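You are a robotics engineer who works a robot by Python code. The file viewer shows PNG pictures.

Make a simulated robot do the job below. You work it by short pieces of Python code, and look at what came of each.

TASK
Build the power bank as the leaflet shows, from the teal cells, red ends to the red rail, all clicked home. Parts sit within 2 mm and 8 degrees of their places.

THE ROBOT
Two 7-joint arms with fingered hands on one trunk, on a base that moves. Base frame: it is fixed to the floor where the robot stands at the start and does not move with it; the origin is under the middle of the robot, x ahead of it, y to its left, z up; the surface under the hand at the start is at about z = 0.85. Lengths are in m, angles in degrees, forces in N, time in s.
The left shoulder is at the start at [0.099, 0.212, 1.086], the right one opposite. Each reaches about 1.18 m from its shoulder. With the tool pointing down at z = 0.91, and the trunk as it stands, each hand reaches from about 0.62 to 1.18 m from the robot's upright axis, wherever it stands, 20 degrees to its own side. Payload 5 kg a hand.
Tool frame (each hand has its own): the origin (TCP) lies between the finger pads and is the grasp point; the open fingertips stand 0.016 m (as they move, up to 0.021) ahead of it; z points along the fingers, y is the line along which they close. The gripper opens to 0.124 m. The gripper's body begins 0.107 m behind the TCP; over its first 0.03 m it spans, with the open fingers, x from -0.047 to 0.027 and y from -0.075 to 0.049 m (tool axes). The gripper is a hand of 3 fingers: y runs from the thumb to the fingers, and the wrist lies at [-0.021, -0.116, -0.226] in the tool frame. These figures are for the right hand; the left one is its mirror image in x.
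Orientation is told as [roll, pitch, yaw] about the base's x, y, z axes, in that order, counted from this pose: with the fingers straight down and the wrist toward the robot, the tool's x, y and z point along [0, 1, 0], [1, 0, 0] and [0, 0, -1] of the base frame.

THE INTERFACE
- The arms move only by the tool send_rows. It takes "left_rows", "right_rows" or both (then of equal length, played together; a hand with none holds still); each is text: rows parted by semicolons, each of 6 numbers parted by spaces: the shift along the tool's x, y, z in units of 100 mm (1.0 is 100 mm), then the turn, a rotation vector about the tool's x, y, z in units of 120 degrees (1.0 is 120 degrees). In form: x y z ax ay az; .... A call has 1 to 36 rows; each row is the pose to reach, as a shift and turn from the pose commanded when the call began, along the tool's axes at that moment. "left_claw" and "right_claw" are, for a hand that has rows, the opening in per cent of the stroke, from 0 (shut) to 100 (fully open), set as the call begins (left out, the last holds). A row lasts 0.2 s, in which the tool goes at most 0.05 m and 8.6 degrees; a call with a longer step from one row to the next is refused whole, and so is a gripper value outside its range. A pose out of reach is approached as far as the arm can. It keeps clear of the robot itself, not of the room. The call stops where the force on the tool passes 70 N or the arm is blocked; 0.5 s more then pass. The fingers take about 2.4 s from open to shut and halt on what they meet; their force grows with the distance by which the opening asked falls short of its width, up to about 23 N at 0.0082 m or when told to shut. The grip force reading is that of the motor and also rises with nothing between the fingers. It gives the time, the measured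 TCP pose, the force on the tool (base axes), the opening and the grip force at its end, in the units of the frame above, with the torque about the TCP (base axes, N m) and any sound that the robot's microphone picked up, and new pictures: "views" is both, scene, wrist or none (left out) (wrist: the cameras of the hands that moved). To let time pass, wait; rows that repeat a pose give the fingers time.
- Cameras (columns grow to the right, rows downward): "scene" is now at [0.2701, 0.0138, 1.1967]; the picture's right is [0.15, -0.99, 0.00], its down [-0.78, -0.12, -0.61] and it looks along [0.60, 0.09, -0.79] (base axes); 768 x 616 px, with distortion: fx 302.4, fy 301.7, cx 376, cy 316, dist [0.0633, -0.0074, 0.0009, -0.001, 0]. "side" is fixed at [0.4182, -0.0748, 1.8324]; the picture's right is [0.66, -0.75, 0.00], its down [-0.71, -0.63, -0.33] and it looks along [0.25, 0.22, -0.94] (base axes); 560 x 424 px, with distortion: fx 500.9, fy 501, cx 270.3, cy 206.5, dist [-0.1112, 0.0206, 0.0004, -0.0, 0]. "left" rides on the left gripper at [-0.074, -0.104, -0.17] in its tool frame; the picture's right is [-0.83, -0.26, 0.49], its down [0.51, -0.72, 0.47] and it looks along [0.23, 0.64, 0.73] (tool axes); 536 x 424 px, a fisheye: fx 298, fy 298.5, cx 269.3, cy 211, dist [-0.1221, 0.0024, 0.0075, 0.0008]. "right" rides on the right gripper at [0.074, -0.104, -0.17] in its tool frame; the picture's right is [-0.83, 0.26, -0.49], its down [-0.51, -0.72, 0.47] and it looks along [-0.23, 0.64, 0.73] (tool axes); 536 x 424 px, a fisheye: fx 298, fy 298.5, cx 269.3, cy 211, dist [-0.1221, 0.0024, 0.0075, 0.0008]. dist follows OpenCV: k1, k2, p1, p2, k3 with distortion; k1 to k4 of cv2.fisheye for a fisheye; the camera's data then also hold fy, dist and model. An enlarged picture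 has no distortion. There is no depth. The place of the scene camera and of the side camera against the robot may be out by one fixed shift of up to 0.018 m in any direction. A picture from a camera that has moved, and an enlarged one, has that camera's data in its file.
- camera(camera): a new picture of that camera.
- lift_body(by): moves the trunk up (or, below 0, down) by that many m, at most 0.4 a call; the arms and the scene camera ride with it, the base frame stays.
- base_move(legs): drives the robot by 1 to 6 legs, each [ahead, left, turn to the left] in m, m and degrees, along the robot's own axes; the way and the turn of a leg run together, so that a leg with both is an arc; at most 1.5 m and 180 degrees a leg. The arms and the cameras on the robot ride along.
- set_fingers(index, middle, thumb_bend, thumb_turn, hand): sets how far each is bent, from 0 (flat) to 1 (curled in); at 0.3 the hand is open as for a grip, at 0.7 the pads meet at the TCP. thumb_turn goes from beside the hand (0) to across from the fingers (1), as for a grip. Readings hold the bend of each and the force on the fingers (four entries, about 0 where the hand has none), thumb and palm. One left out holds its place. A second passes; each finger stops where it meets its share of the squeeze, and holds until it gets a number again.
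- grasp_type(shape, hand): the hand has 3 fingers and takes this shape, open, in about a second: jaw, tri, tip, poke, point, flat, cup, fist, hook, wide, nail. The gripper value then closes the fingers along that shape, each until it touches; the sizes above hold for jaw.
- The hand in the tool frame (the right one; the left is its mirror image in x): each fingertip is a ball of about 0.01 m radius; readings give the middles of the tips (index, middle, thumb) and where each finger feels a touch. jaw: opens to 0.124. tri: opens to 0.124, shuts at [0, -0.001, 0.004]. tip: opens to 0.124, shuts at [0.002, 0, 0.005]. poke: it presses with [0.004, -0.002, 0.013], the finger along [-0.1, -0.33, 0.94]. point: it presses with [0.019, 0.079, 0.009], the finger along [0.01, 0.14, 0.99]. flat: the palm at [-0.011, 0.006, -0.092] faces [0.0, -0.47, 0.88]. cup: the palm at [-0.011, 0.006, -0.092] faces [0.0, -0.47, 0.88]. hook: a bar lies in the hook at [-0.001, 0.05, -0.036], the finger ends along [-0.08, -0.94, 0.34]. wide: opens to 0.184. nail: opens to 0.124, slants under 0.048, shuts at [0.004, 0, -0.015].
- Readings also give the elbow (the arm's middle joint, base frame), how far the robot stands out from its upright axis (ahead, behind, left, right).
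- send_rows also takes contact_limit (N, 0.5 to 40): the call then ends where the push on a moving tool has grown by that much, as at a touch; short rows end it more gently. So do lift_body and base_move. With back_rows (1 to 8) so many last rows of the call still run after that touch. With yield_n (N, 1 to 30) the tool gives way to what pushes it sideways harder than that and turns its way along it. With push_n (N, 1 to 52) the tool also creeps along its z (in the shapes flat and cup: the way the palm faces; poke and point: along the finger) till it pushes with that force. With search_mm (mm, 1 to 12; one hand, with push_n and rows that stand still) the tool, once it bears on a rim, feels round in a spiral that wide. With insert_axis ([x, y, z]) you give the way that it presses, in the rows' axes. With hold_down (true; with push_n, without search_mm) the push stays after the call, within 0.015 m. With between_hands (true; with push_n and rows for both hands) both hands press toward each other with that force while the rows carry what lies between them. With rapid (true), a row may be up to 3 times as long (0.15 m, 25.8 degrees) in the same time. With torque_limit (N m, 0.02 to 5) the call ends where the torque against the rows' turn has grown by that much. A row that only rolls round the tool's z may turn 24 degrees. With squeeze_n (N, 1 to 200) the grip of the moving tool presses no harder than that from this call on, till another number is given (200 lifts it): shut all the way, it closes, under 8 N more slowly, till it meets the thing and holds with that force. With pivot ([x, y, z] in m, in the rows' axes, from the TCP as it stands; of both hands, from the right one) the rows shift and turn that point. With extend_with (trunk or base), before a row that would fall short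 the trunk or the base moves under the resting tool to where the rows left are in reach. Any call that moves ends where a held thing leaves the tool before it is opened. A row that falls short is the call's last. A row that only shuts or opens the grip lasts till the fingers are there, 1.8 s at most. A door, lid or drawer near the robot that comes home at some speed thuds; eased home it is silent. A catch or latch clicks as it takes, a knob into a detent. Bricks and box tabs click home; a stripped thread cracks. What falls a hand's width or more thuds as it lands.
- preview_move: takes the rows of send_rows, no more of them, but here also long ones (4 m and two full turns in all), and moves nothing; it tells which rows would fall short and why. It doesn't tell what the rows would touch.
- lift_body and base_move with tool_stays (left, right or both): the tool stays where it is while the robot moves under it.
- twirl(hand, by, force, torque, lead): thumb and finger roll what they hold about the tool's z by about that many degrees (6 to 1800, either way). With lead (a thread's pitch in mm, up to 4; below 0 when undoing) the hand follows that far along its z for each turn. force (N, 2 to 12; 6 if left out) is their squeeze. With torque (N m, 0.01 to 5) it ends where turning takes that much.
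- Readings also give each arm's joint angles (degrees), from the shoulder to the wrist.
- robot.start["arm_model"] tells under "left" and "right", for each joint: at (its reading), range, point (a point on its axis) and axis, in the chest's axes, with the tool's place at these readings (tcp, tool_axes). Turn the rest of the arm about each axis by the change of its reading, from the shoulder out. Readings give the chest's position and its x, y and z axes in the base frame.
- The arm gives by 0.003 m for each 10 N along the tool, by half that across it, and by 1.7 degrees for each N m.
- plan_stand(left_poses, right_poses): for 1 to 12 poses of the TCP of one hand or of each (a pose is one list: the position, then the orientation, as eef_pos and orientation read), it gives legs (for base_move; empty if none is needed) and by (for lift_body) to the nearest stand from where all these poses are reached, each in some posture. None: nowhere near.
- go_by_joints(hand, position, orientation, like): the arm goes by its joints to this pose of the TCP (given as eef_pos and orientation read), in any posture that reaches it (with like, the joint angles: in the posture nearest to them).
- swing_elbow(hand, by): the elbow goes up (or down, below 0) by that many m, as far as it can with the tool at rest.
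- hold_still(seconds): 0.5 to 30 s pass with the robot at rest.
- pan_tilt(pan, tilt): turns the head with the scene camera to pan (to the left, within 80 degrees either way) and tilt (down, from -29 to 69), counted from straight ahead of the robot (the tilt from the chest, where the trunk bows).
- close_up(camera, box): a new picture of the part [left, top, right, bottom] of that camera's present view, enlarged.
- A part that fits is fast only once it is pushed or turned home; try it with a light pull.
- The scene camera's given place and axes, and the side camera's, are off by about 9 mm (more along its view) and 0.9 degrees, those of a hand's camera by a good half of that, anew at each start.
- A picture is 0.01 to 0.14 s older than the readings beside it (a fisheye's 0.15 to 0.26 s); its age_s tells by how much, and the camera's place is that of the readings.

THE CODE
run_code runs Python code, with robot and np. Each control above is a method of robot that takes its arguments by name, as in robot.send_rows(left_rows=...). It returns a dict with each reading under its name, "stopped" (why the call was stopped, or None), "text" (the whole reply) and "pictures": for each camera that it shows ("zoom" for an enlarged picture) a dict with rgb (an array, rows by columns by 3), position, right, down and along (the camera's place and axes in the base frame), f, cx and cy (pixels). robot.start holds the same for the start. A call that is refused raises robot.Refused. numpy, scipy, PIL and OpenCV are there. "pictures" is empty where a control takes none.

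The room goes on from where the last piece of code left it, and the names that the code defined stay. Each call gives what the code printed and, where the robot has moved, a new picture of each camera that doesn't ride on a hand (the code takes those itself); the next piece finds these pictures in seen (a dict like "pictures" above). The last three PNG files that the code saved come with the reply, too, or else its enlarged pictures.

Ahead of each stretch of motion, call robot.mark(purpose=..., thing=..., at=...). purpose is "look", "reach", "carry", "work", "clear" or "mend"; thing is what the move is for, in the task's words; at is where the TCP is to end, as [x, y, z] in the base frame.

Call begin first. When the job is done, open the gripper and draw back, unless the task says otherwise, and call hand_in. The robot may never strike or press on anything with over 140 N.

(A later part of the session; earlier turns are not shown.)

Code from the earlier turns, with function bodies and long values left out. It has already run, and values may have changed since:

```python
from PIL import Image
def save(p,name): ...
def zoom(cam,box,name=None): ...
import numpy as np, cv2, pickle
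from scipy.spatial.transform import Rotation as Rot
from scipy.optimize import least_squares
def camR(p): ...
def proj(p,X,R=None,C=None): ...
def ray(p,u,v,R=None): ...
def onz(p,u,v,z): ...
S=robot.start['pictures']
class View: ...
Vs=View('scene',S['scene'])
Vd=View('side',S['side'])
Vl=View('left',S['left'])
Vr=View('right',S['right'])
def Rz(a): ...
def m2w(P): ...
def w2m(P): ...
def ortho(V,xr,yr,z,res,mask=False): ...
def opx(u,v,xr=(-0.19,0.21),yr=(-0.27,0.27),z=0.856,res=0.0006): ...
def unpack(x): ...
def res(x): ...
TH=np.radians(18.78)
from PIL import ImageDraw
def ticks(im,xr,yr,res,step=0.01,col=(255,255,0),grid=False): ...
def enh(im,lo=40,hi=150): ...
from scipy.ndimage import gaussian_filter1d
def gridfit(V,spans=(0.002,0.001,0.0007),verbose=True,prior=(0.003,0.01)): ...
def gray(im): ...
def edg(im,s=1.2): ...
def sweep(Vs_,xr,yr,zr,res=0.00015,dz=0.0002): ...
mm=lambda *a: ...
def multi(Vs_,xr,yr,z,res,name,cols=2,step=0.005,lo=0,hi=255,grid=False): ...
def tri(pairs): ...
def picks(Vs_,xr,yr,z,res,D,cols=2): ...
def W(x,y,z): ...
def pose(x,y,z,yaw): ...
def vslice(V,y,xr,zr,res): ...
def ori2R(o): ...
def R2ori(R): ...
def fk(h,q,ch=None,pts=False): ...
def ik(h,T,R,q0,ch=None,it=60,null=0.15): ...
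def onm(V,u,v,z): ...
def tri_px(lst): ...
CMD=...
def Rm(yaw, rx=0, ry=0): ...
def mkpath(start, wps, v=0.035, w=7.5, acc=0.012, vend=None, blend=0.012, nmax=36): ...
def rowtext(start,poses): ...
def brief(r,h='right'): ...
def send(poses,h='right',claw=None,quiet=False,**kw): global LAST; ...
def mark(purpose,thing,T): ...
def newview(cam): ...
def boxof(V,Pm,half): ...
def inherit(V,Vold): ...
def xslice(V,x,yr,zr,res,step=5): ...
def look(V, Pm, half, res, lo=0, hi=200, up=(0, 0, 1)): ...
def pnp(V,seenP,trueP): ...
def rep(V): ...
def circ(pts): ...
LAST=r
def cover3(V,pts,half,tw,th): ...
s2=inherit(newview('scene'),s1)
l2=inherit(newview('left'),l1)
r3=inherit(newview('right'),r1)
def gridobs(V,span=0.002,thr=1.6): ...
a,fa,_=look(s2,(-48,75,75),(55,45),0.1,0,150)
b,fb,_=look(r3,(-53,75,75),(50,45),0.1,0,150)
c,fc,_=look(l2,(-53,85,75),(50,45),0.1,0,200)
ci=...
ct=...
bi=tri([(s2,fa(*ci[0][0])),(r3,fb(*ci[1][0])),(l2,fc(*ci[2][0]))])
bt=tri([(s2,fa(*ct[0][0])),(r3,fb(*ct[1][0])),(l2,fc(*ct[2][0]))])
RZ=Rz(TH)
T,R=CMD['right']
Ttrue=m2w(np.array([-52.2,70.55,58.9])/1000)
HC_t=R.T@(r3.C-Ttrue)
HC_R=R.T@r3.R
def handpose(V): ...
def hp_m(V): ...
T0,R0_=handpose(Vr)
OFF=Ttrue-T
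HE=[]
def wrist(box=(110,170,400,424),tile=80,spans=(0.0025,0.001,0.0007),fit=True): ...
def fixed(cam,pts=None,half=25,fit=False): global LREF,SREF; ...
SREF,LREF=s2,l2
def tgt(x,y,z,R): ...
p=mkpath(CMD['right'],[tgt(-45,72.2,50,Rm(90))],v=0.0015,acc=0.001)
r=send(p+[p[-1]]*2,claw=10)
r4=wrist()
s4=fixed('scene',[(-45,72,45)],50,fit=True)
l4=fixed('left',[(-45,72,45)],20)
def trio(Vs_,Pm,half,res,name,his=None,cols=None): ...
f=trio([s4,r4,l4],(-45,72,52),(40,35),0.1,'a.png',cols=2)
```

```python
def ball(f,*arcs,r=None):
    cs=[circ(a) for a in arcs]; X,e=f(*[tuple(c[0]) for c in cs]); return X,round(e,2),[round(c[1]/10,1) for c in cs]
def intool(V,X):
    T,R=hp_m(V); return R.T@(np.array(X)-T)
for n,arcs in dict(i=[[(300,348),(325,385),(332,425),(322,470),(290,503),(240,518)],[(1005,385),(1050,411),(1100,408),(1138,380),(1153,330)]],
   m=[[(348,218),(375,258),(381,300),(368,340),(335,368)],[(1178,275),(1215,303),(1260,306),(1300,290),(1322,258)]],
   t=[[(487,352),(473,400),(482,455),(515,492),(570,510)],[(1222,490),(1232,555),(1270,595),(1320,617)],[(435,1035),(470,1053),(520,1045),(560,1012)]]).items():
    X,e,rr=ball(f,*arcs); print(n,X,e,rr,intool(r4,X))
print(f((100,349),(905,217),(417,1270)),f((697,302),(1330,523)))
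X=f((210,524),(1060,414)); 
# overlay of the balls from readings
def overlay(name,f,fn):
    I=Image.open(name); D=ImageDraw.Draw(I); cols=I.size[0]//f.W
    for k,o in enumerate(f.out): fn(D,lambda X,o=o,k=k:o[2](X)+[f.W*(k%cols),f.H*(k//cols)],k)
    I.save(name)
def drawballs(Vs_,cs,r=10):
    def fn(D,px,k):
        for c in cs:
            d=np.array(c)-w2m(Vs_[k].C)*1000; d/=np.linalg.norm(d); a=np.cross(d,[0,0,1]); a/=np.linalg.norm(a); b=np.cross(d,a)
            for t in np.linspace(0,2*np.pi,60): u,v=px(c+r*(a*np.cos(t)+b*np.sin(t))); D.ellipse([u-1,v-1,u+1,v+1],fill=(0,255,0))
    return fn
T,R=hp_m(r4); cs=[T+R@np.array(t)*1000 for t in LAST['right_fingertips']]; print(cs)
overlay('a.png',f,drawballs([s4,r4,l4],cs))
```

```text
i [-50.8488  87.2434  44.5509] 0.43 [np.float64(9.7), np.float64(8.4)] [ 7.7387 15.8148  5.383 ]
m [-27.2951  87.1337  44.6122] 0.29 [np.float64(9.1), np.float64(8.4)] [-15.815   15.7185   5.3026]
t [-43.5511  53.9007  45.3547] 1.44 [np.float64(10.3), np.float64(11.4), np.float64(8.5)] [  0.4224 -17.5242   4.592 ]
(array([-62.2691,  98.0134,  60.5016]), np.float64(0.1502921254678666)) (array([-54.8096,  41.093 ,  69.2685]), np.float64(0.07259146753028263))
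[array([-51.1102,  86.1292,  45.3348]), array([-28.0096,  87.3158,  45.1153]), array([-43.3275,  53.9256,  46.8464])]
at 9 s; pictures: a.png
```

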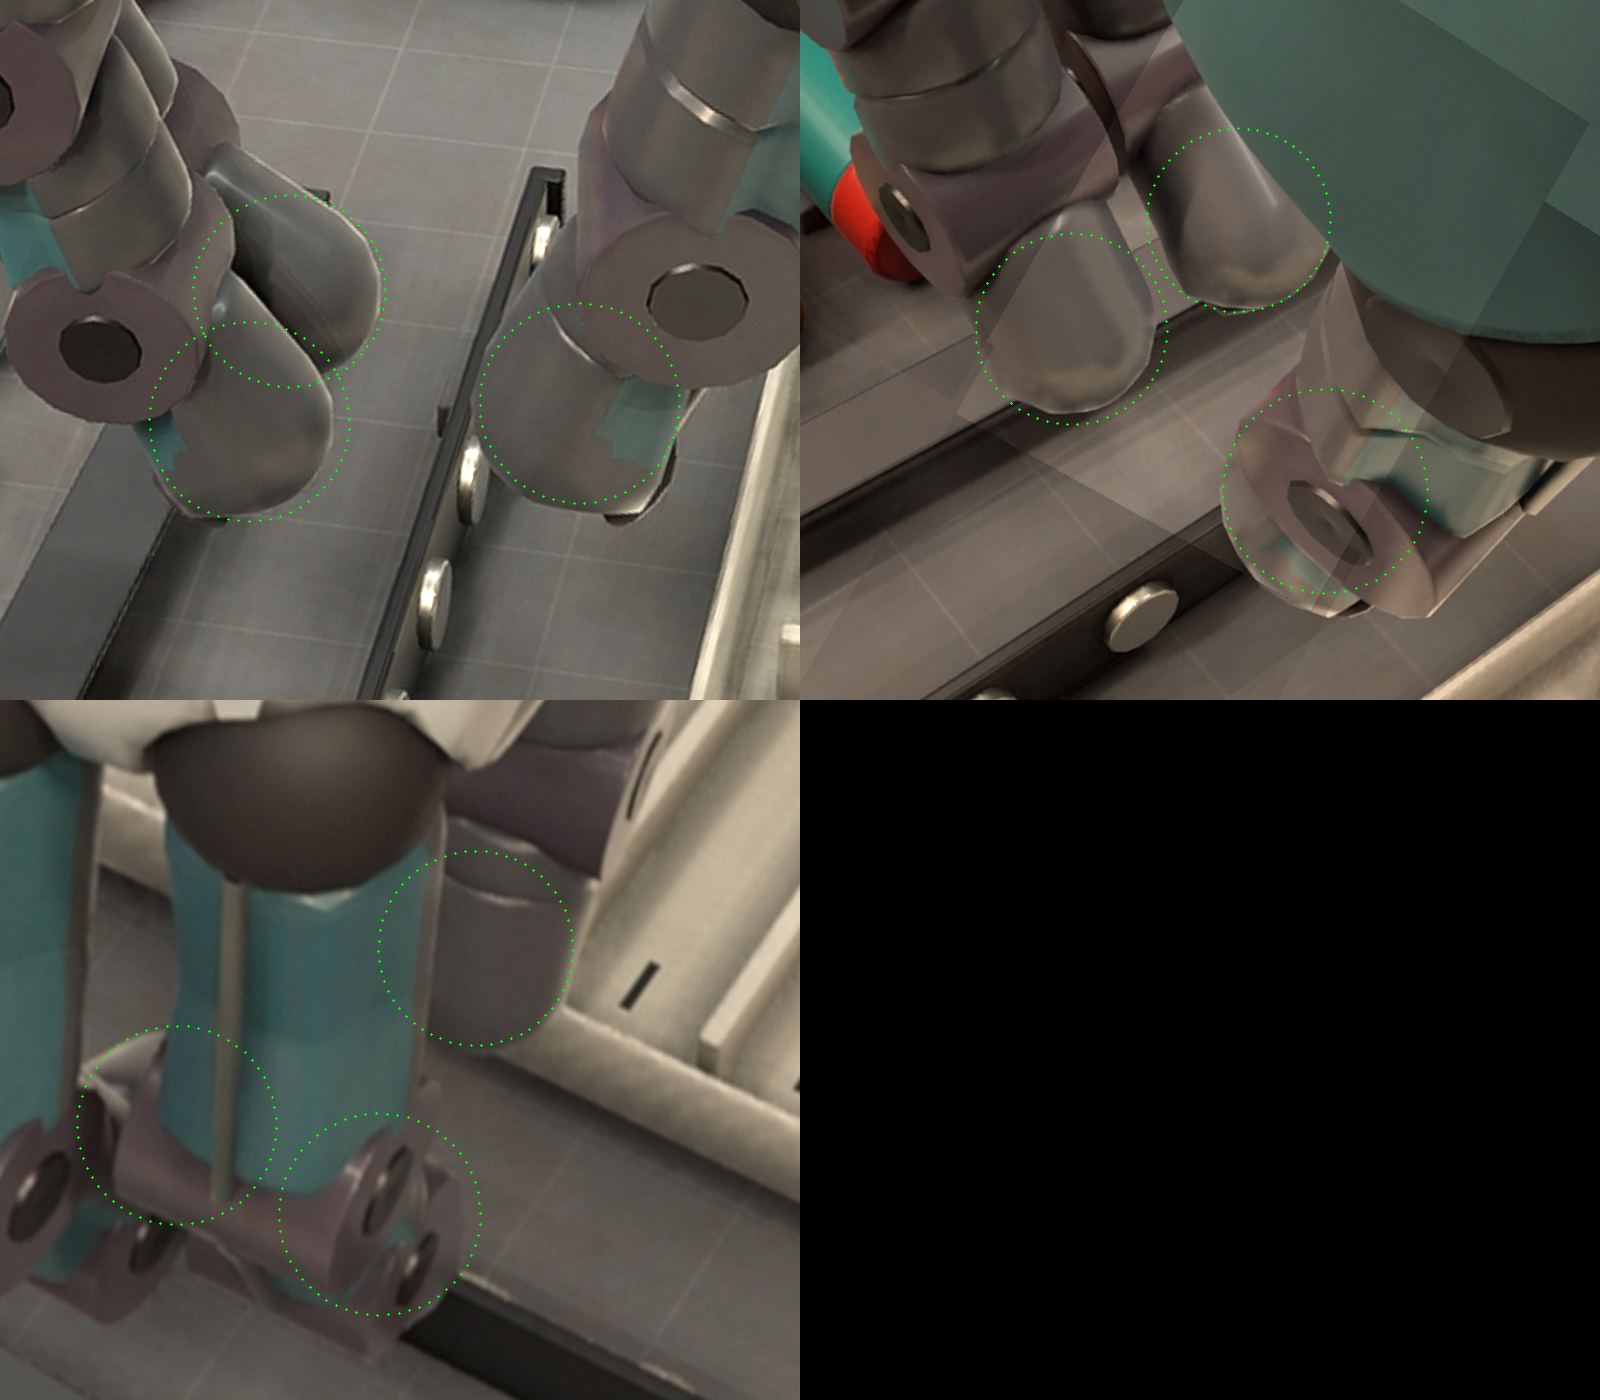

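```python
def Rmm(yaw,rx=0,ry=0): return RZ.T@Rm(yaw,rx,ry)   # tool axes in the mat frame
EST=dict(dT=np.zeros(3),dR=np.eye(3))
def sync(V):
    global OFF
    T,R=CMD['right']; OFF=V.T-T; EST['dR']=V.Rh@R.T
def aim(P,Rt,p=(0,0,0)):
    # command that brings tool point p (mm) to mat point P (mm) with tool axes Rt (mat frame)
    Rw=RZ@Rt; return (W(*P)-Rw@np.array(p)/1000-OFF,EST['dR'].T@Rw)
def nowm(p=(0,0,0)):
    T,R=CMD['right']; Rw=EST['dR']@R; return w2m(T+OFF+Rw@np.array(p)/1000)*1000,RZ.T@Rw
def go(wps,claw=None,settle=2,v=0.035,acc=0.012,vend=0.004,w=7.5,blend=0.012,**kw):
    p=mkpath(CMD['right'],wps,v=v,acc=acc,vend=vend,w=w,blend=blend); p=p+[p[-1]]*settle
    while len(p)>36:
        send(p[:30],claw=claw,quiet=True,**kw); p=p[30:]
    return send(p,claw=claw,**kw)
def grip(claw=0,n=3,**kw):
    return send([tuple(CMD['right'])]*n,claw=claw,**kw)
sync(r4)
PJ=(0,-0.15,4.5)
g=aim((-43.5,72.8,13.8),Rmm(90,2.5),PJ)
mark('reach','black rail',g[0])
r=go([g],v=0.012,acc=0.005,vend=0.002)
r5=wrist(); print(hp_m(r5)[0]+hp_m(r5)[1]@PJ)
s5=fixed('scene',[(-45,72,15)],45)
f=trio([s5,r5],(-45,72,18),(40,35),0.1,'a.png')
```

```text
t 10.3 stop None | tcp(m) [-37.4  75.4  17.7] ori [-0.3, -2.4, 108.9] F [0.0, -1.1, -0.8] open 0.0134 grip 0.1 ff [0.0, 0.0, 0.0, 0.1, 0.1, 0.0] | tips [[0.0076, 0.0163, 0.0061], [-0.0139, 0.016, 0.0048], [0.0, -0.0172, 0.0029]]
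    ["right joints allow a turn about the tool's z of: [210.0, -150.0]"]
wrist n 84 TCP [-44.21  72.16  19.28] -cmd [-6.03 -3.82  1.81] drot [-0.09 -0.23 -0.04] sdC [0.09 0.11 0.12]
[-44.1927  72.199   14.7757]
at 10 s; pictures: scene, side, a.png
```

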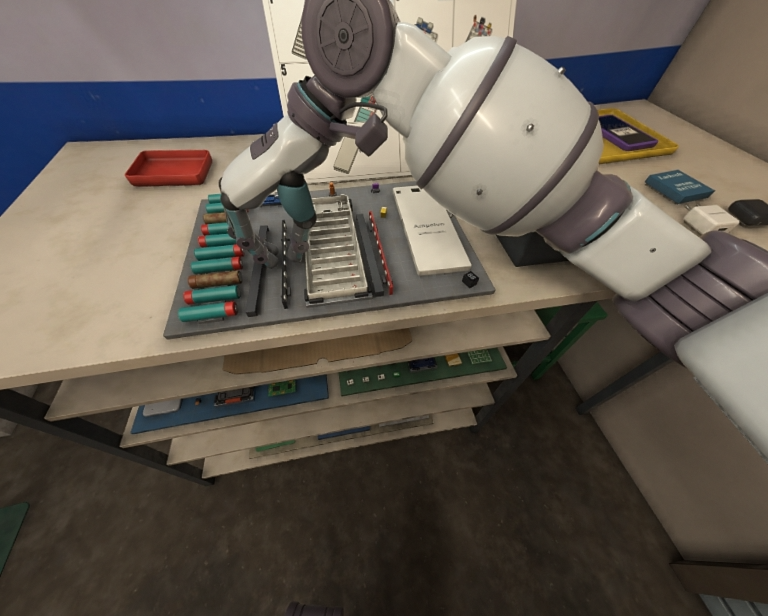

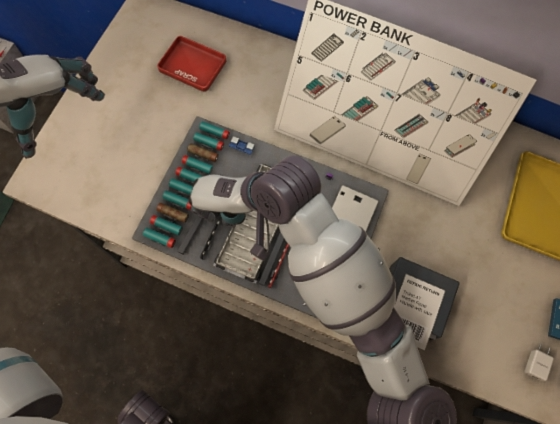

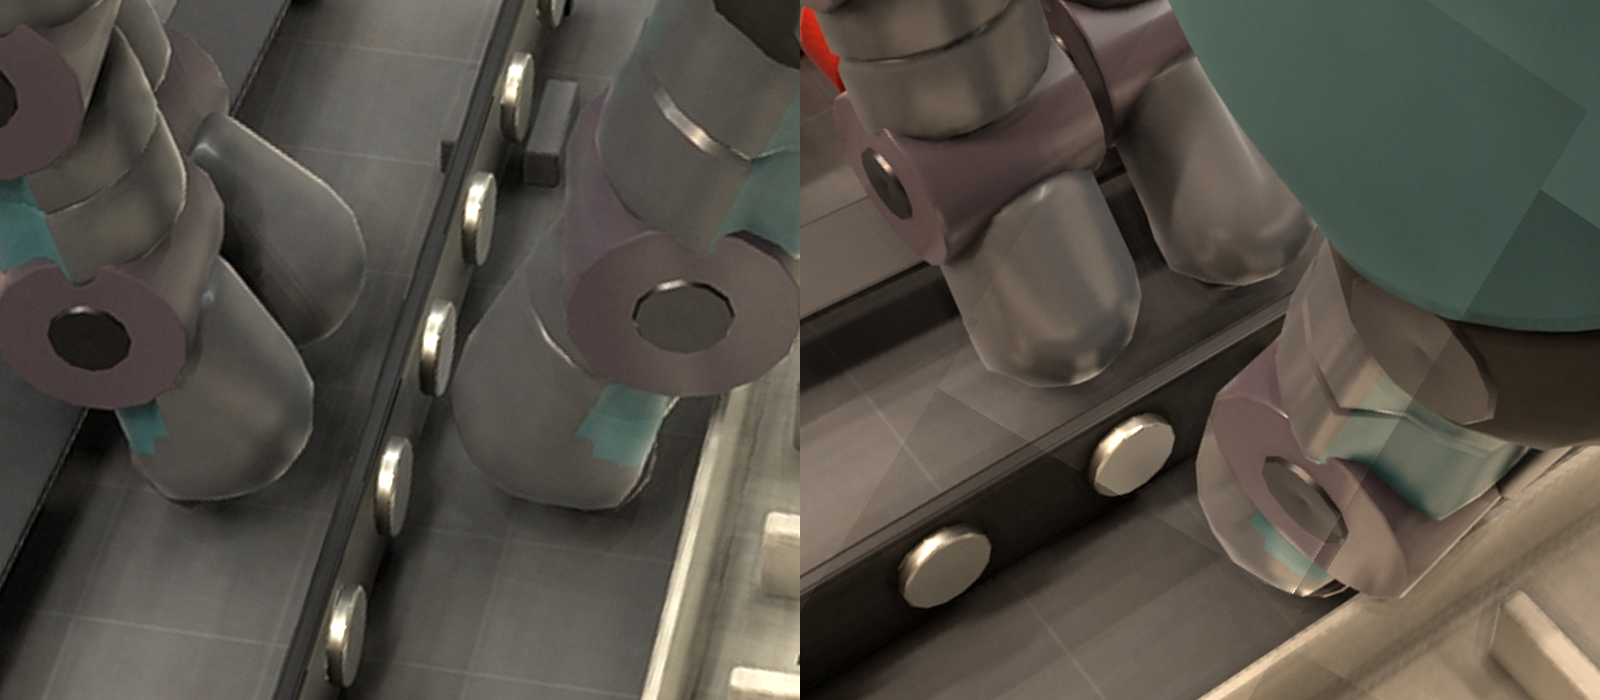

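```python
print(LAST['right_elbow'],LAST['right_joint angles'])
def chest(): return (np.array(LAST['chest position']),np.array(LAST['chest axes']).T)
T,R,Ps,As=fk('right',LAST['right_joint angles'],chest(),True); print((w2m(Ps)*1000).round(0))
multi([Vs,Vr,Vd,Vl],(-200,60),(-430,-220),65,0.4,'a.png',cols=4,step=0.02)
d5=fixed('side'); 
I=Image.fromarray(cv2.resize(d5.base['rgb'],None,fx=2,fy=2)); D=ImageDraw.Draw(I)
uv=proj(d5.base,Ps,d5.R,d5.C)*2
D.line([tuple(x) for x in uv],fill=(255,0,0),width=2); I.save('b.png')
print(Ps[3:], np.linalg.norm(Ps-d5.C,axis=1))
```

```text
[0.5415, -0.2914, 0.9209] [103.3, 13.5, -61.5, 102.1, 89.8, -80.6, -27.5]
[[-615.  -84.  226.]
 [-642. -163.  226.]
 [-531. -236.  172.]
 [-249. -382.   58.]
 [-153. -284.  109.]
 [ -17.  -50.  238.]
 [ -17.  -15.  196.]]
[[ 0.54   -0.2925  0.9194]
 [ 0.5995 -0.1693  0.9698]
 [ 0.653   0.0962  1.0994]
 [ 0.6419  0.1293  1.0569]] [0.8014 0.8117 0.8274 0.9324 0.8713 0.7719 0.8159]
at 10 s; pictures: b.png
```

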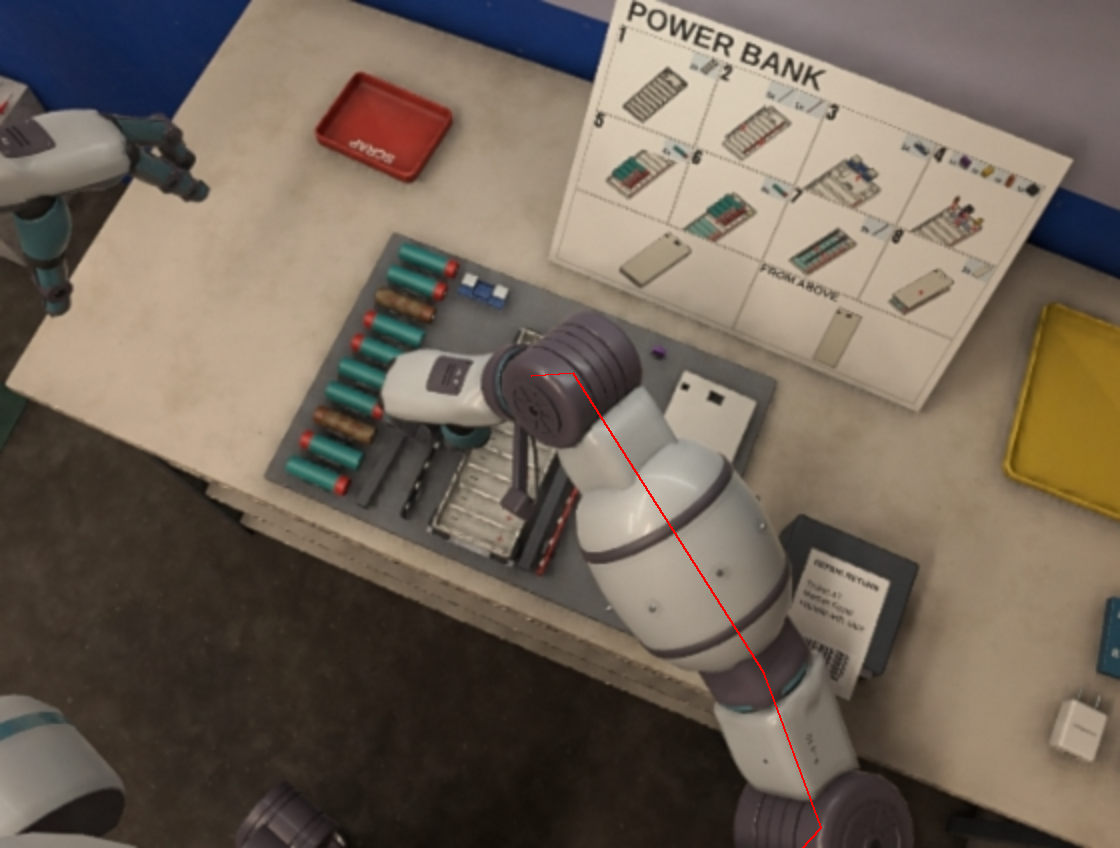

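View /workdir/runs/start0/a.png

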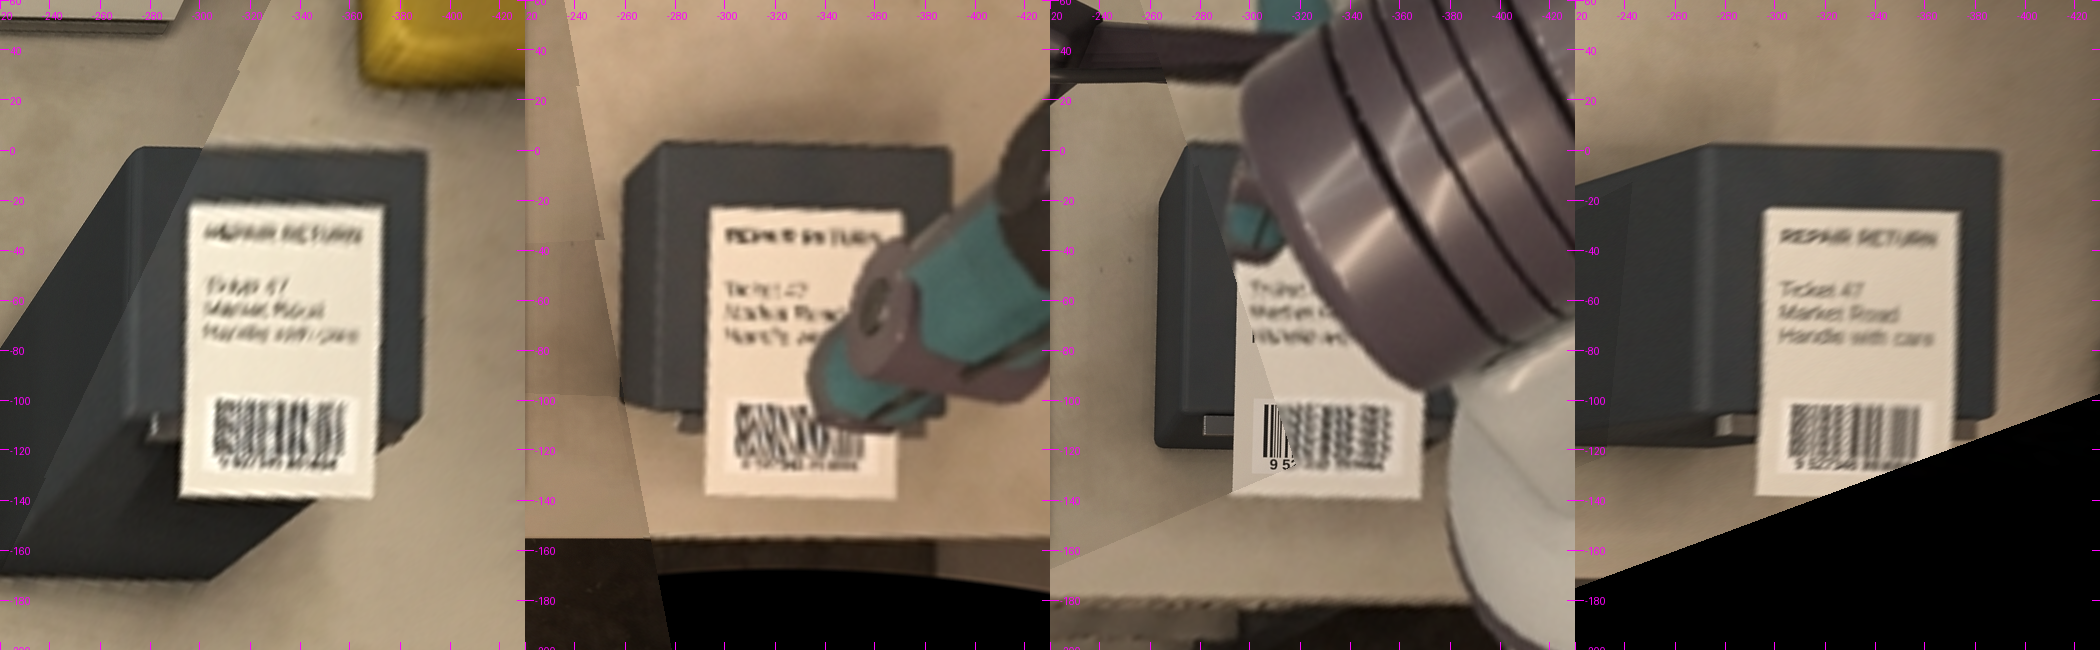

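```python
mark('reach','black rail',CMD['right'][0])
r=robot.swing_elbow(hand='right',by=0.13); LAST=r; brief(r); print(r['right_elbow'],r['right_joint angles'])
def clearance(q=None):
    q=LAST['right_joint angles'] if q is None else q
    T,R,Ps,As=fk('right',q,chest(),True); Pm=w2m(Ps)*1000; best=1e9
    segs=[(Pm[3],Pm[4],lambda s:65-20*s),(Pm[4],Pm[5],lambda s:np.interp(s,[0,0.12,0.25,0.55,0.7,1],[45,68,84,84,55,55]))]
    for a,b,rad in segs:
        for s in np.linspace(0,1,21):
            p=a+(b-a)*s; d=np.linalg.norm(p-np.clip(p,[-138,-390,-10],[2,-271,66]))-rad(s); best=min(best,d)
    return round(best)
print('clear',clearance(),clearance([103.3,13.5,-61.5,102.1,89.8,-80.6,-27.5]))
```

```text
t 11.6 stop None | tcp(m) [-37.8  75.7  17.7] ori [-0.3, -2.3, 108.9] F [0.0, -0.1, 0.4] open 0.0134 grip 0.2 ff [0.0, 0.0, 0.0, 0.0, 0.0, 0.0] | tips [[0.0076, 0.0163, 0.0061], [-0.0139, 0.016, 0.0048], [0.0, -0.0172, 0.0029]]
[0.5594, -0.3363, 1.047] [120.5, 18.9, -81.8, 102.2, 104.3, -62.2, -29.8]
clear 62 -8
at 12 s; pictures: scene, side
```

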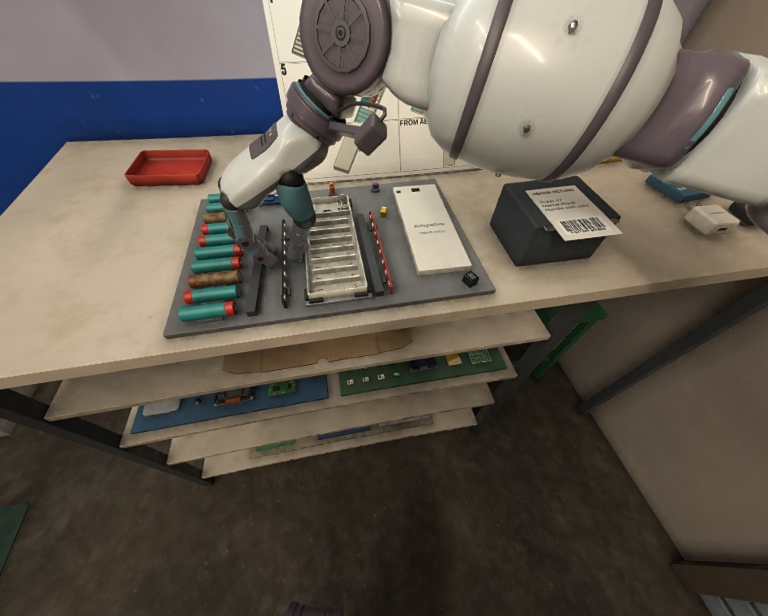

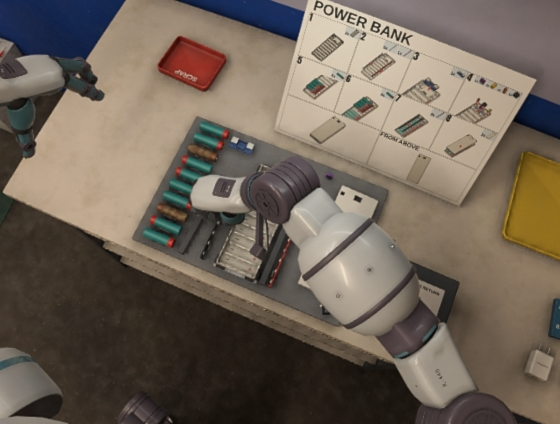

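```python
s6=fixed('scene',[(-45,72,15)],45,fit=True)
a=S['scene']['rgb'][165:275,480:630]; b=s6.base['rgb'][165:275,480:630]
Image.fromarray(cv2.resize(np.hstack([a,b,np.clip(abs(a.astype(int)-b)*4,0,255).astype(np.uint8)]),None,fx=3,fy=3)).save('a.png')
print(cv2.phaseCorrelate(gray(a[20:100,10:140]),gray(b[20:100,10:140])))
r6=wrist(); print(hp_m(r6)[0]+hp_m(r6)[1]@PJ)
```

```text
scene moved [-0.35  0.08  0.44] [-0.004 -0.008  0.003] n 330
((0.6775111422716833, 0.0950337941786259), 0.9558913976174813)
wrist n 85 TCP [-44.26  72.44  18.3 ] -cmd [-6.08 -3.54  0.84] drot [-0.34 -0.27  0.  ] sdC [0.09 0.12 0.13]
[-44.239   72.4625  13.7991]
at 12 s; pictures: a.png
```

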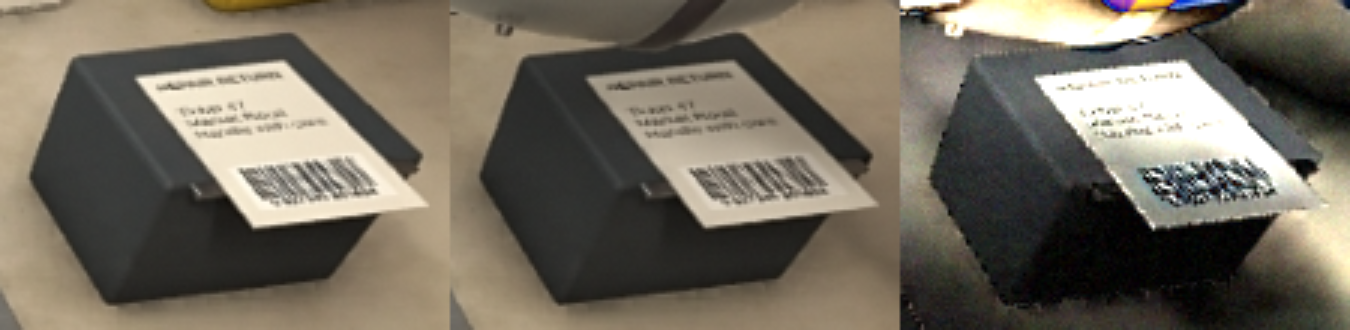

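```python
for nm,(y0,y1,x0,x1) in dict(lid=(200,290,400,490),printer=(190,262,495,620),chargers=(205,240,680,745),shelf=(340,400,340,510)).items():
    print(nm,np.round(cv2.phaseCorrelate(gray(S['scene']['rgb'][y0:y1,x0:x1]),gray(s6.base['rgb'][y0:y1,x0:x1]),cv2.createHanningWindow((x1-x0,y1-y0),cv2.CV_32F))[0],2))
sync(r6)
r=grip(0,3,squeeze_n=8)
print(r['text'])
```

```text
lid [ 0.   -0.04]
printer [0.82 0.02]
chargers [ 0.11 -0.17]
shelf [ 0.09 -0.06]
t 13.0 stop None | tcp(m) [-37.8  75.4  17.3] ori [-0.3, -2.5, 108.9] F [0.2, -0.4, -0.7] open 0.0016 grip 7.7 ff [3.7, 2.4, 0.1, 0.0, 6.1, 0.1] | tips [[0.0089, 0.0088, 0.0049], [-0.0161, 0.0087, 0.0051], [-0.0002, -0.0118, 0.0034]]
    ['right_touch: [[0.0091, 0.001, 0.0045], [-0.0159, 0.0011, 0.0031], [0.0005, -0.0024, 0.0038]]', "right joints allow a turn about the tool's z of: [210.0, -150.0]"]
time_s: 13.0
left_eef_pos: [0.5004, 0.4458, 1.1088]
left_orientation: [0.0, 0.0, 0.0]
left_ft_force: [0.7, -0.3, 0.5]
left_mean force: [-0.02, 0.03, -0.1]
left_torque: [0.02, 0.01, -0.02]
left_opening: 0.1236
left_gripper_force: 0.1
left_shape: jaw
left_bend: [0.3, 0.3, 0.3, 0.97]
left_finger forces: [0.1, 0.0, 0.1, 0.1, 0.0, 0.0]
left_fingertips: [[-0.0092, 0.0702, 0.0046], [0.016, 0.0708, 0.0044], [0.0005, -0.0723, 0.0022]]
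left_joint angles: [39.5, 82.5, 41.3, 129.8, 89.9, -99.7, 35.2]
left_elbow: [0.1267, 0.6864, 1.0484]
right_eef_pos: [0.5928, 0.2084, 0.8784]
right_orientation: [-0.3, -2.5, 108.9]
right_ft_force: [0.2, -0.4, -0.7]
right_mean force: [0.07, 0.04, 0.23]
right_torque: [0.0, 0.04, 0.02]
right_opening: 0.0016
right_gripper_force: 7.7
right_shape: jaw
right_bend: [0.7, 0.7, 0.69, 1.0]
right_finger forces: [3.7, 2.4, 0.1, 0.0, 6.1, 0.1]
right_fingertips: [[0.0089, 0.0088, 0.0049], [-0.0161, 0.0087, 0.0051], [-0.0002, -0.0118, 0.0034]]
right_touch: [[0.0091, 0.001, 0.0045], [-0.0159, 0.0011, 0.0031], [0.0005, -0.0024, 0.0038]]
right_joint angles: [120.4, 18.9, -81.7, 102.2, 104.3, -62.2, -29.8]
right_elbow: [0.5613, -0.332, 1.0447]
right joints allow a turn about the tool's z of: [210.0, -150.0]
trunk travel left (down, up): [-0.275, 0.288]
robot x, y, heading: [-0.0, -0.0013, -0.0]
stands out: [0.734, 0.297, 0.774, 0.405]
chest position: [0.0818, 0.0, 1.0982]
chest axes: [[0.8073, 0.0, -0.5901], [0.0, 1.0, 0.0], [0.5901, 0.0, 0.8073]]
head pan, tilt: [8.5, 52.5]
at 13 s; pictures: scene, side
```

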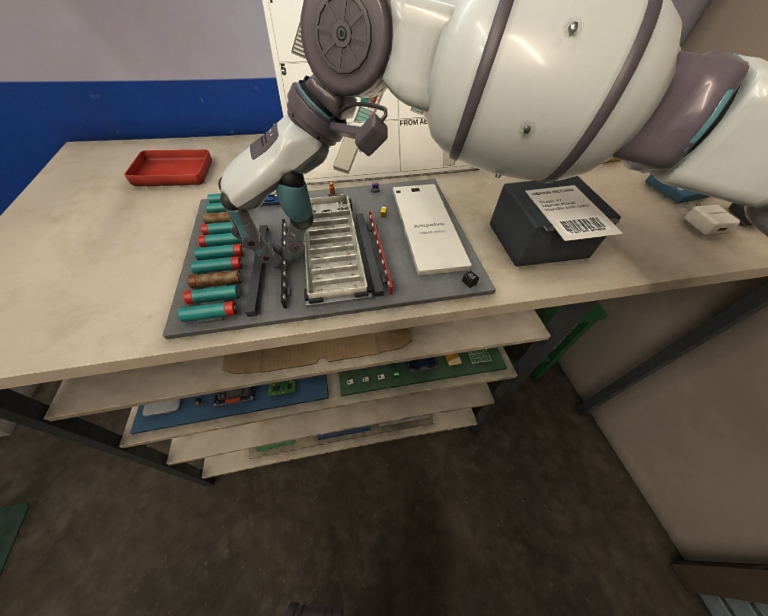

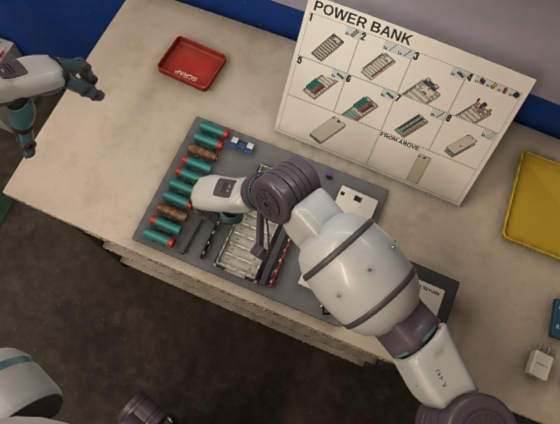

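```python
def boxE(x0,x1,y0,y1,z0,z1,ds=1.5,m=0.8):
    E=[]; lo=np.array([x0,y0,z0],float); hi=np.array([x1,y1,z1],float); I3=np.eye(3)
    for a in range(3):
        b,c=(a+1)%3,(a+2)%3; L=hi[a]-lo[a]
        if L<1.7: continue
        for sb in (0,1):
            for sc in (0,1):
                for s in np.linspace(lo[a]+m,hi[a]-m,max(2,min(30,int(L/ds)))):
                    p=np.zeros(3); p[a]=s; p[b]=(lo,hi)[sb][b]; p[c]=(lo,hi)[sc][c]; E.append((p,I3[a],I3[b]*(2*sb-1),I3[c]*(2*sc-1)))
    return E
def circE(c,ax,r,n=20,flat=False):
    ax=np.array(ax,float); u=np.cross(ax,[0.3,0.5,0.8]); u/=np.linalg.norm(u); v=np.cross(ax,u); E=[]
    for t in np.linspace(0,2*np.pi,n,endpoint=False):
        rd=u*np.cos(t)+v*np.sin(t); E.append((np.array(c)+r*rd,np.cross(ax,rd),ax,ax if flat else rd))
    return E
def rectE(x0,x1,y0,y1,z,ds=1.2):
    return [(p,t,np.array([0,0,1.]),np.array([0,0,1.])) for p,t,a,b in boxE(x0,x1,y0,y1,z,z,ds,0.6)[:] if (a[2]>0 or b[2]>0)]
class Part:
    def __init__(s,boxes=(),extra=(),cyl=(),T=(0,0,0),yaw=0):
        s.boxes=[np.array(b,float) for b in boxes]; s.E=[e for b in boxes for e in boxE(*b)]+list(extra); s.cyl=cyl
        s.T=np.array(T,float); s.R=Rz(np.radians(yaw))
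    def edges(s,V):
        C=s.R.T@(w2m(V.C)*1000-s.T); E=list(s.E)
        for a,b,r in s.cyl:
            a=np.array(a,float); b=np.array(b,float); t=(b-a)/np.linalg.norm(b-a); d=C-a; d-=t*(d@t); D=np.linalg.norm(d); d/=D; n=np.cross(t,d)
            for sg in (1,-1):
                for k in np.linspace(0,1,max(3,min(30,int(np.linalg.norm(b-a)/1.5)))): E.append((a+(b-a)*k+r*(d*r/D+sg*n*np.sqrt(1-(r/D)**2)),t,d,d))
        P_,Tn,N1,N2=[np.array([e[i] for e in E]) for i in range(4)]
        d=C-P_; d/=np.linalg.norm(d,axis=1)[:,None]; v1=(N1*d).sum(1); v2=(N2*d).sum(1); vis=(np.maximum(v1,v2)>0.08)
        for b in s.boxes:
            lo=b[0::2]+0.05; hi=b[1::2]-0.05; t1=(lo-P_)/d; t2=(hi-P_)/d
            tn=np.minimum(t1,t2).max(1); tf=np.maximum(t1,t2).min(1); vis&=~((tf>np.maximum(tn,0)))
        return P_[vis],Tn[vis]
    def pose(s): return 'T %s rpy %s'%(s.T.round(2),Rot.from_matrix(s.R).as_euler('xyz',degrees=True).round(2))
    def pt(s,p): return s.T+np.array(p,float)@s.R.T
def occluded(V,X,occ):
    C=w2m(V.C)*1000; d=C-X; L=np.linalg.norm(d,axis=1); d/=L[:,None]; o=np.zeros(len(X),bool)
    for c in occ:
        if len(c)==2:
            t=np.clip(((c[0]-X)*d).sum(1),0,L); o|=np.linalg.norm(X+d*t[:,None]-c[0],axis=1)<c[1]
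        else:
            b=np.array(c,float); t1=(b[0::2]-X)/d; t2=(b[1::2]-X)/d; o|=np.maximum(t1,t2).min(1)>np.maximum(np.minimum(t1,t2).max(1),0.1)
    return o
def handocc(T=None,R=None,tips=None):
    if T is None: T,R=nowm()
    tips=np.array(LAST['right_fingertips'] if tips is None else tips)*1000; occ=[]
    nail=LAST['right_shape']=='nail'
    for i,t in enumerate(tips):
        if i==1 and LAST['right_shape'] in('nail','tip'): chain=[t,t+[0,0,22],t+[0,22,18],[-16,50,-70]]
        elif i<2: chain=[t,t+([0,20,-4] if nail else [0,11,-17]),t+([0,42,-22] if nail else [0,24,-40]),[t[0],45,-85]]
        else: chain=[t,t+([0,-26,-8] if nail else [0,-13,-25]),[0,-40,-70],[-5,-30,-120]]
        chain=np.array(chain,float); rs=[10.2,13,14,16] if i<2 else [11.6,15.5,19,24]
        for k in range(3):
            for s in np.linspace(0,1,5): occ.append((T+R@(chain[k]*(1-s)+chain[k+1]*s),rs[k]*(1-s)+rs[k+1]*s))
    return occ
def efit(P,Vs_,occ=(),spans=(1.5,0.8,0.45),prior=(2,3),thr=5,dof=None,verbose=True):
    for span in spans:
        OB=[]
        for V in Vs_:
            p,t=P.edges(V); X=P.pt(p); keep=~occluded(V,X,occ); p,t,X=p[keep],t[keep],X[keep]
            if not len(p): continue
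            C=w2m(V.C)*1000; tw=t@P.R.T; d=X-C; d/=np.linalg.norm(d,axis=1)[:,None]; n=np.cross(tw,d); nn=np.linalg.norm(n,axis=1); n/=nn[:,None]
            o=np.arange(-span-0.5,span+0.501,0.05); a=np.linspace(-0.5,0.5,5)
            im,m=V.sample(m2w((X[:,None,None]+a[None,:,None,None]*tw[:,None,None]+o[None,None,:,None]*n[:,None,None]).reshape(-1,len(o),3)/1000),mask=True)
            im=np.sqrt(im.astype(float).reshape(len(X),5,len(o),3).mean(1))*16; m=m.reshape(len(X),-1).all(1)
            g=np.linalg.norm(gaussian_filter1d(im,2.4,axis=1,order=1,mode='nearest'),axis=2)*6
            for i in np.where(m&(nn>0.3))[0]:
                gi=g[i]; k=np.where((gi[10:-10]>=gi[9:-11])&(gi[10:-10]>gi[11:-9]))[0]+10
                if not len(k): continue
                k=k[np.argmax(gi[k]*np.exp(-0.5*(o[k]/span)**2))]
                if gi[k]<thr: continue
                s=o[k]+0.05*0.5*(gi[k-1]-gi[k+1])/(gi[k-1]-2*gi[k]+gi[k+1]); q=X[i]+s*n[i]-C
                OB.append((p[i],t[i],C,q/np.linalg.norm(q),min(1,gi[k]/30)**0.5,V))
        if len(OB)<6: print('few edges'); return
        p,t,C,D,w=[np.array([o[i] for o in OB]) for i in range(5)]; c0=p.mean(0); mask=np.ones(6) if dof is None else np.array(dof,float)
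        def up(x):
            x=x*mask; R=Rot.from_rotvec(np.radians(x[3:])).as_matrix()@P.R; return P.T+x[:3]+P.R@c0-R@c0,R
        def fr(x):
            T,R=up(x); n=np.cross(t@R.T,D); n/=np.linalg.norm(n,axis=1)[:,None]
            return np.r_[((T+p@R.T-C)*n).sum(1)*w/max(0.1,span/5),x[:3]/prior[0],x[3:]/prior[1]]
        s=least_squares(fr,np.zeros(6),loss='cauchy'); P.T,P.R=up(s.x)
    r=s.fun[:-6]/w*max(0.1,span/5); P.OB=OB
    if verbose: print(P.pose(),'n',{V.cam:sum(o[5] is V for o in OB) for V in Vs_},'med %.2f'%np.median(abs(r)),'sd',np.sqrt(np.diag(np.linalg.inv(s.jac.T@s.jac))).round(2))
def show(items,name,parts=(),occ=(),cols=None,res=0.1,half=25,extra=None):
    # items: list of (view, mat point)
    ims=[]
    for V,Pm in items:
        im,f_,px=look(V,Pm,half,res,0,{'left':230}.get(V.cam,190)); I=Image.fromarray(im); D=ImageDraw.Draw(I)
        for P in parts:
            X=P.pt(P.edges(V)[0]); X=X[~occluded(V,X,occ)]
            for u,v in px(X): D.ellipse([u-1,v-1,u+1,v+1],fill=(0,255,0))
        if extra is not None:
            for u,v in px(np.array(extra,float)): D.ellipse([u-1,v-1,u+1,v+1],fill=(255,0,255))
        ims.append(np.array(I))
    cols=cols or len(ims)
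    while len(ims)%cols: ims.append(ims[0]*0)
    Image.fromarray(np.vstack([np.hstack(ims[i:i+cols]) for i in range(0,len(ims),cols)])).save(name)
def mkrail(sg,T):
    yy=sorted([-0.2*sg,2*sg]); ex=[e for k in range(8) for e in circE((1.4+22.2*(k-3.5),-1.9*sg,9.2),(0,-sg,0),4.9,12,True)]
    return Part([(-88.1,88.1,yy[0],yy[1],0,15.9),(-88.1,-85.3,-2,2,0,15.9),(85.3,88.1,-2,2,0,15.9)],ex,T=T)
BR=mkrail(1,(-44.9,72.17,0)); RR=mkrail(-1,(-44.9,-71.8,0))
efit(BR,[Vs,Vd,Vl,Vr]); efit(RR,[Vs,Vd,Vl,Vr])
def attach(P):
    T,R=nowm(); P.hT=R.T@(P.T-T); P.hR=R.T@P.R
def follow(P):
    T,R=nowm(); P.T=T+R@P.hT; P.R=R@P.hR
def aimpart(P,Tm,Rp=np.eye(3)): return aim(Tm,Rp@P.hR.T,P.hT)
attach(BR)
g1=aimpart(BR,(-44.9,72.17,27)); g2=aimpart(BR,(-40,35.6,27)); g3=aimpart(BR,(-40,35.6,23))
mark('carry','black rail',g3[0])
r=go([g1,g2,g3],v=0.014,acc=0.005,vend=0.002,blend=0.006); print(r['right_elbow'],clearance())
```

```text
T [-44.88  71.96  -0.16] rpy [-1.23 -0.   -0.01] n {'scene': 251, 'side': 203, 'left': 173, 'right': 119} med 0.10 sd [0.02 0.01 0.02 0.09 0.02 0.01]
T [-44.85 -71.82  -0.17] rpy [-0.17 -0.04  0.  ] n {'scene': 242, 'side': 96, 'left': 243, 'right': 138} med 0.10 sd [0.02 0.01 0.02 0.08 0.02 0.01]
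t 15.3 stop None | tcp(m) [-32.6  40.3  40. ] ori [0.0, -3.7, 108.9] F [-0.3, -1.1, 0.5] open 0.0016 grip 7.8 ff [3.8, 2.3, 0.0, 0.0, 6.1, 0.0] | tips [[0.0089, 0.0088, 0.0049], [-0.0154, 0.0086, 0.0045], [-0.0002, -0.0118, 0.0034]]
    ['right_touch: [[0.0092, 0.0015, 0.0039], [-0.0143, 0.0008, 0.004], [0.0003, -0.0022, 0.0036]]', "right joints allow a turn about the tool's z of: [190.0, -150.0]"]
[0.5498, -0.3617, 1.0453] 71
at 15 s; pictures: scene, side
```

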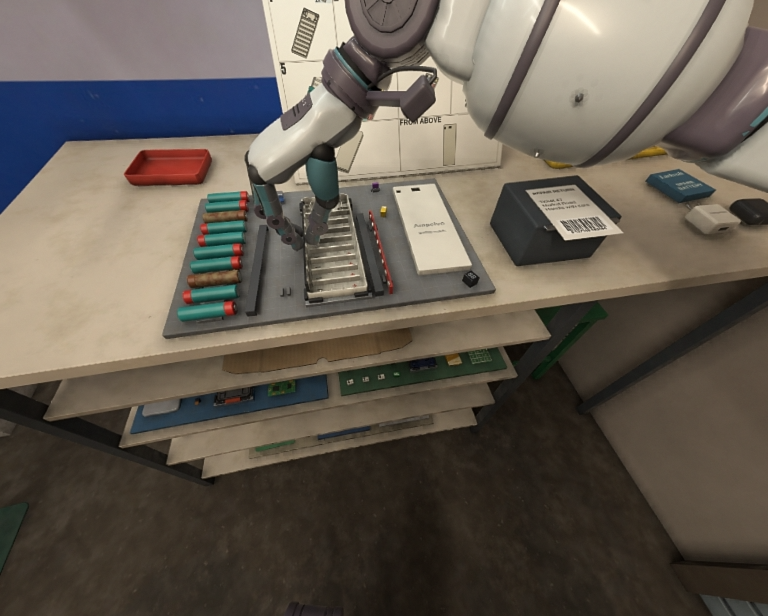

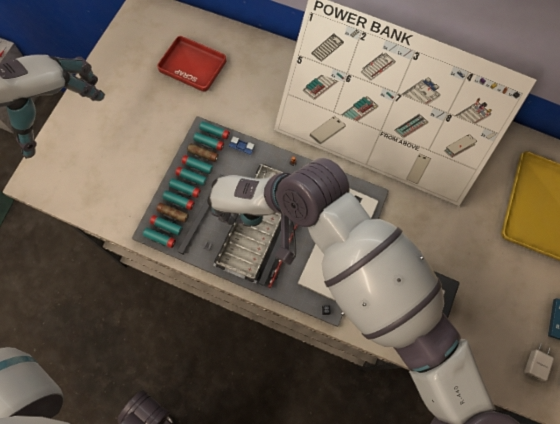

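```python
def views(pts,half=15,cams=('scene','left','side'),fit=True):
    V=wrist(); sync(V); out=[V]
    for c in cams: out.append(fixed(c,pts,{'scene':half*0.8,'left':half*0.7,'side':half*0.6}[c],fit=(fit and c!='side')))
    return out
pts=[(-135,36,30),(55,36,40),(-135,36,15)]
VW=views(pts); follow(BR); print(BR.pose()); occ=handocc()
efit(BR,VW,occ,spans=(2,1,0.6,0.45))
show([(V,P_) for P_ in [(-115,36,28),(35,36,28)] for V in VW],'a.png',[BR],occ,cols=4,half=22)
```

```text
wrist n 135 TCP [-39.49  36.47  42.39] -cmd [-6.19 -2.75  1.76] drot [-0.02  0.02  0.01] sdC [0.06 0.08 0.07]
scene moved [ 0.55 -0.02 -1.03] [-0.     0.009 -0.008] n 353
left moved [-0.09 -0.01 -0.05] [-0.004 -0.009  0.005] n 359
T [-40.21  36.49  23.93] rpy [0.33 0.3  0.01]
T [-39.81  36.3   24.17] rpy [-0.6  -1.49 -1.  ] n {'right': 115, 'scene': 227, 'left': 141, 'side': 112} med 0.09 sd [0.02 0.01 0.03 0.1  0.03 0.01]
at 15 s; pictures: a.png
```

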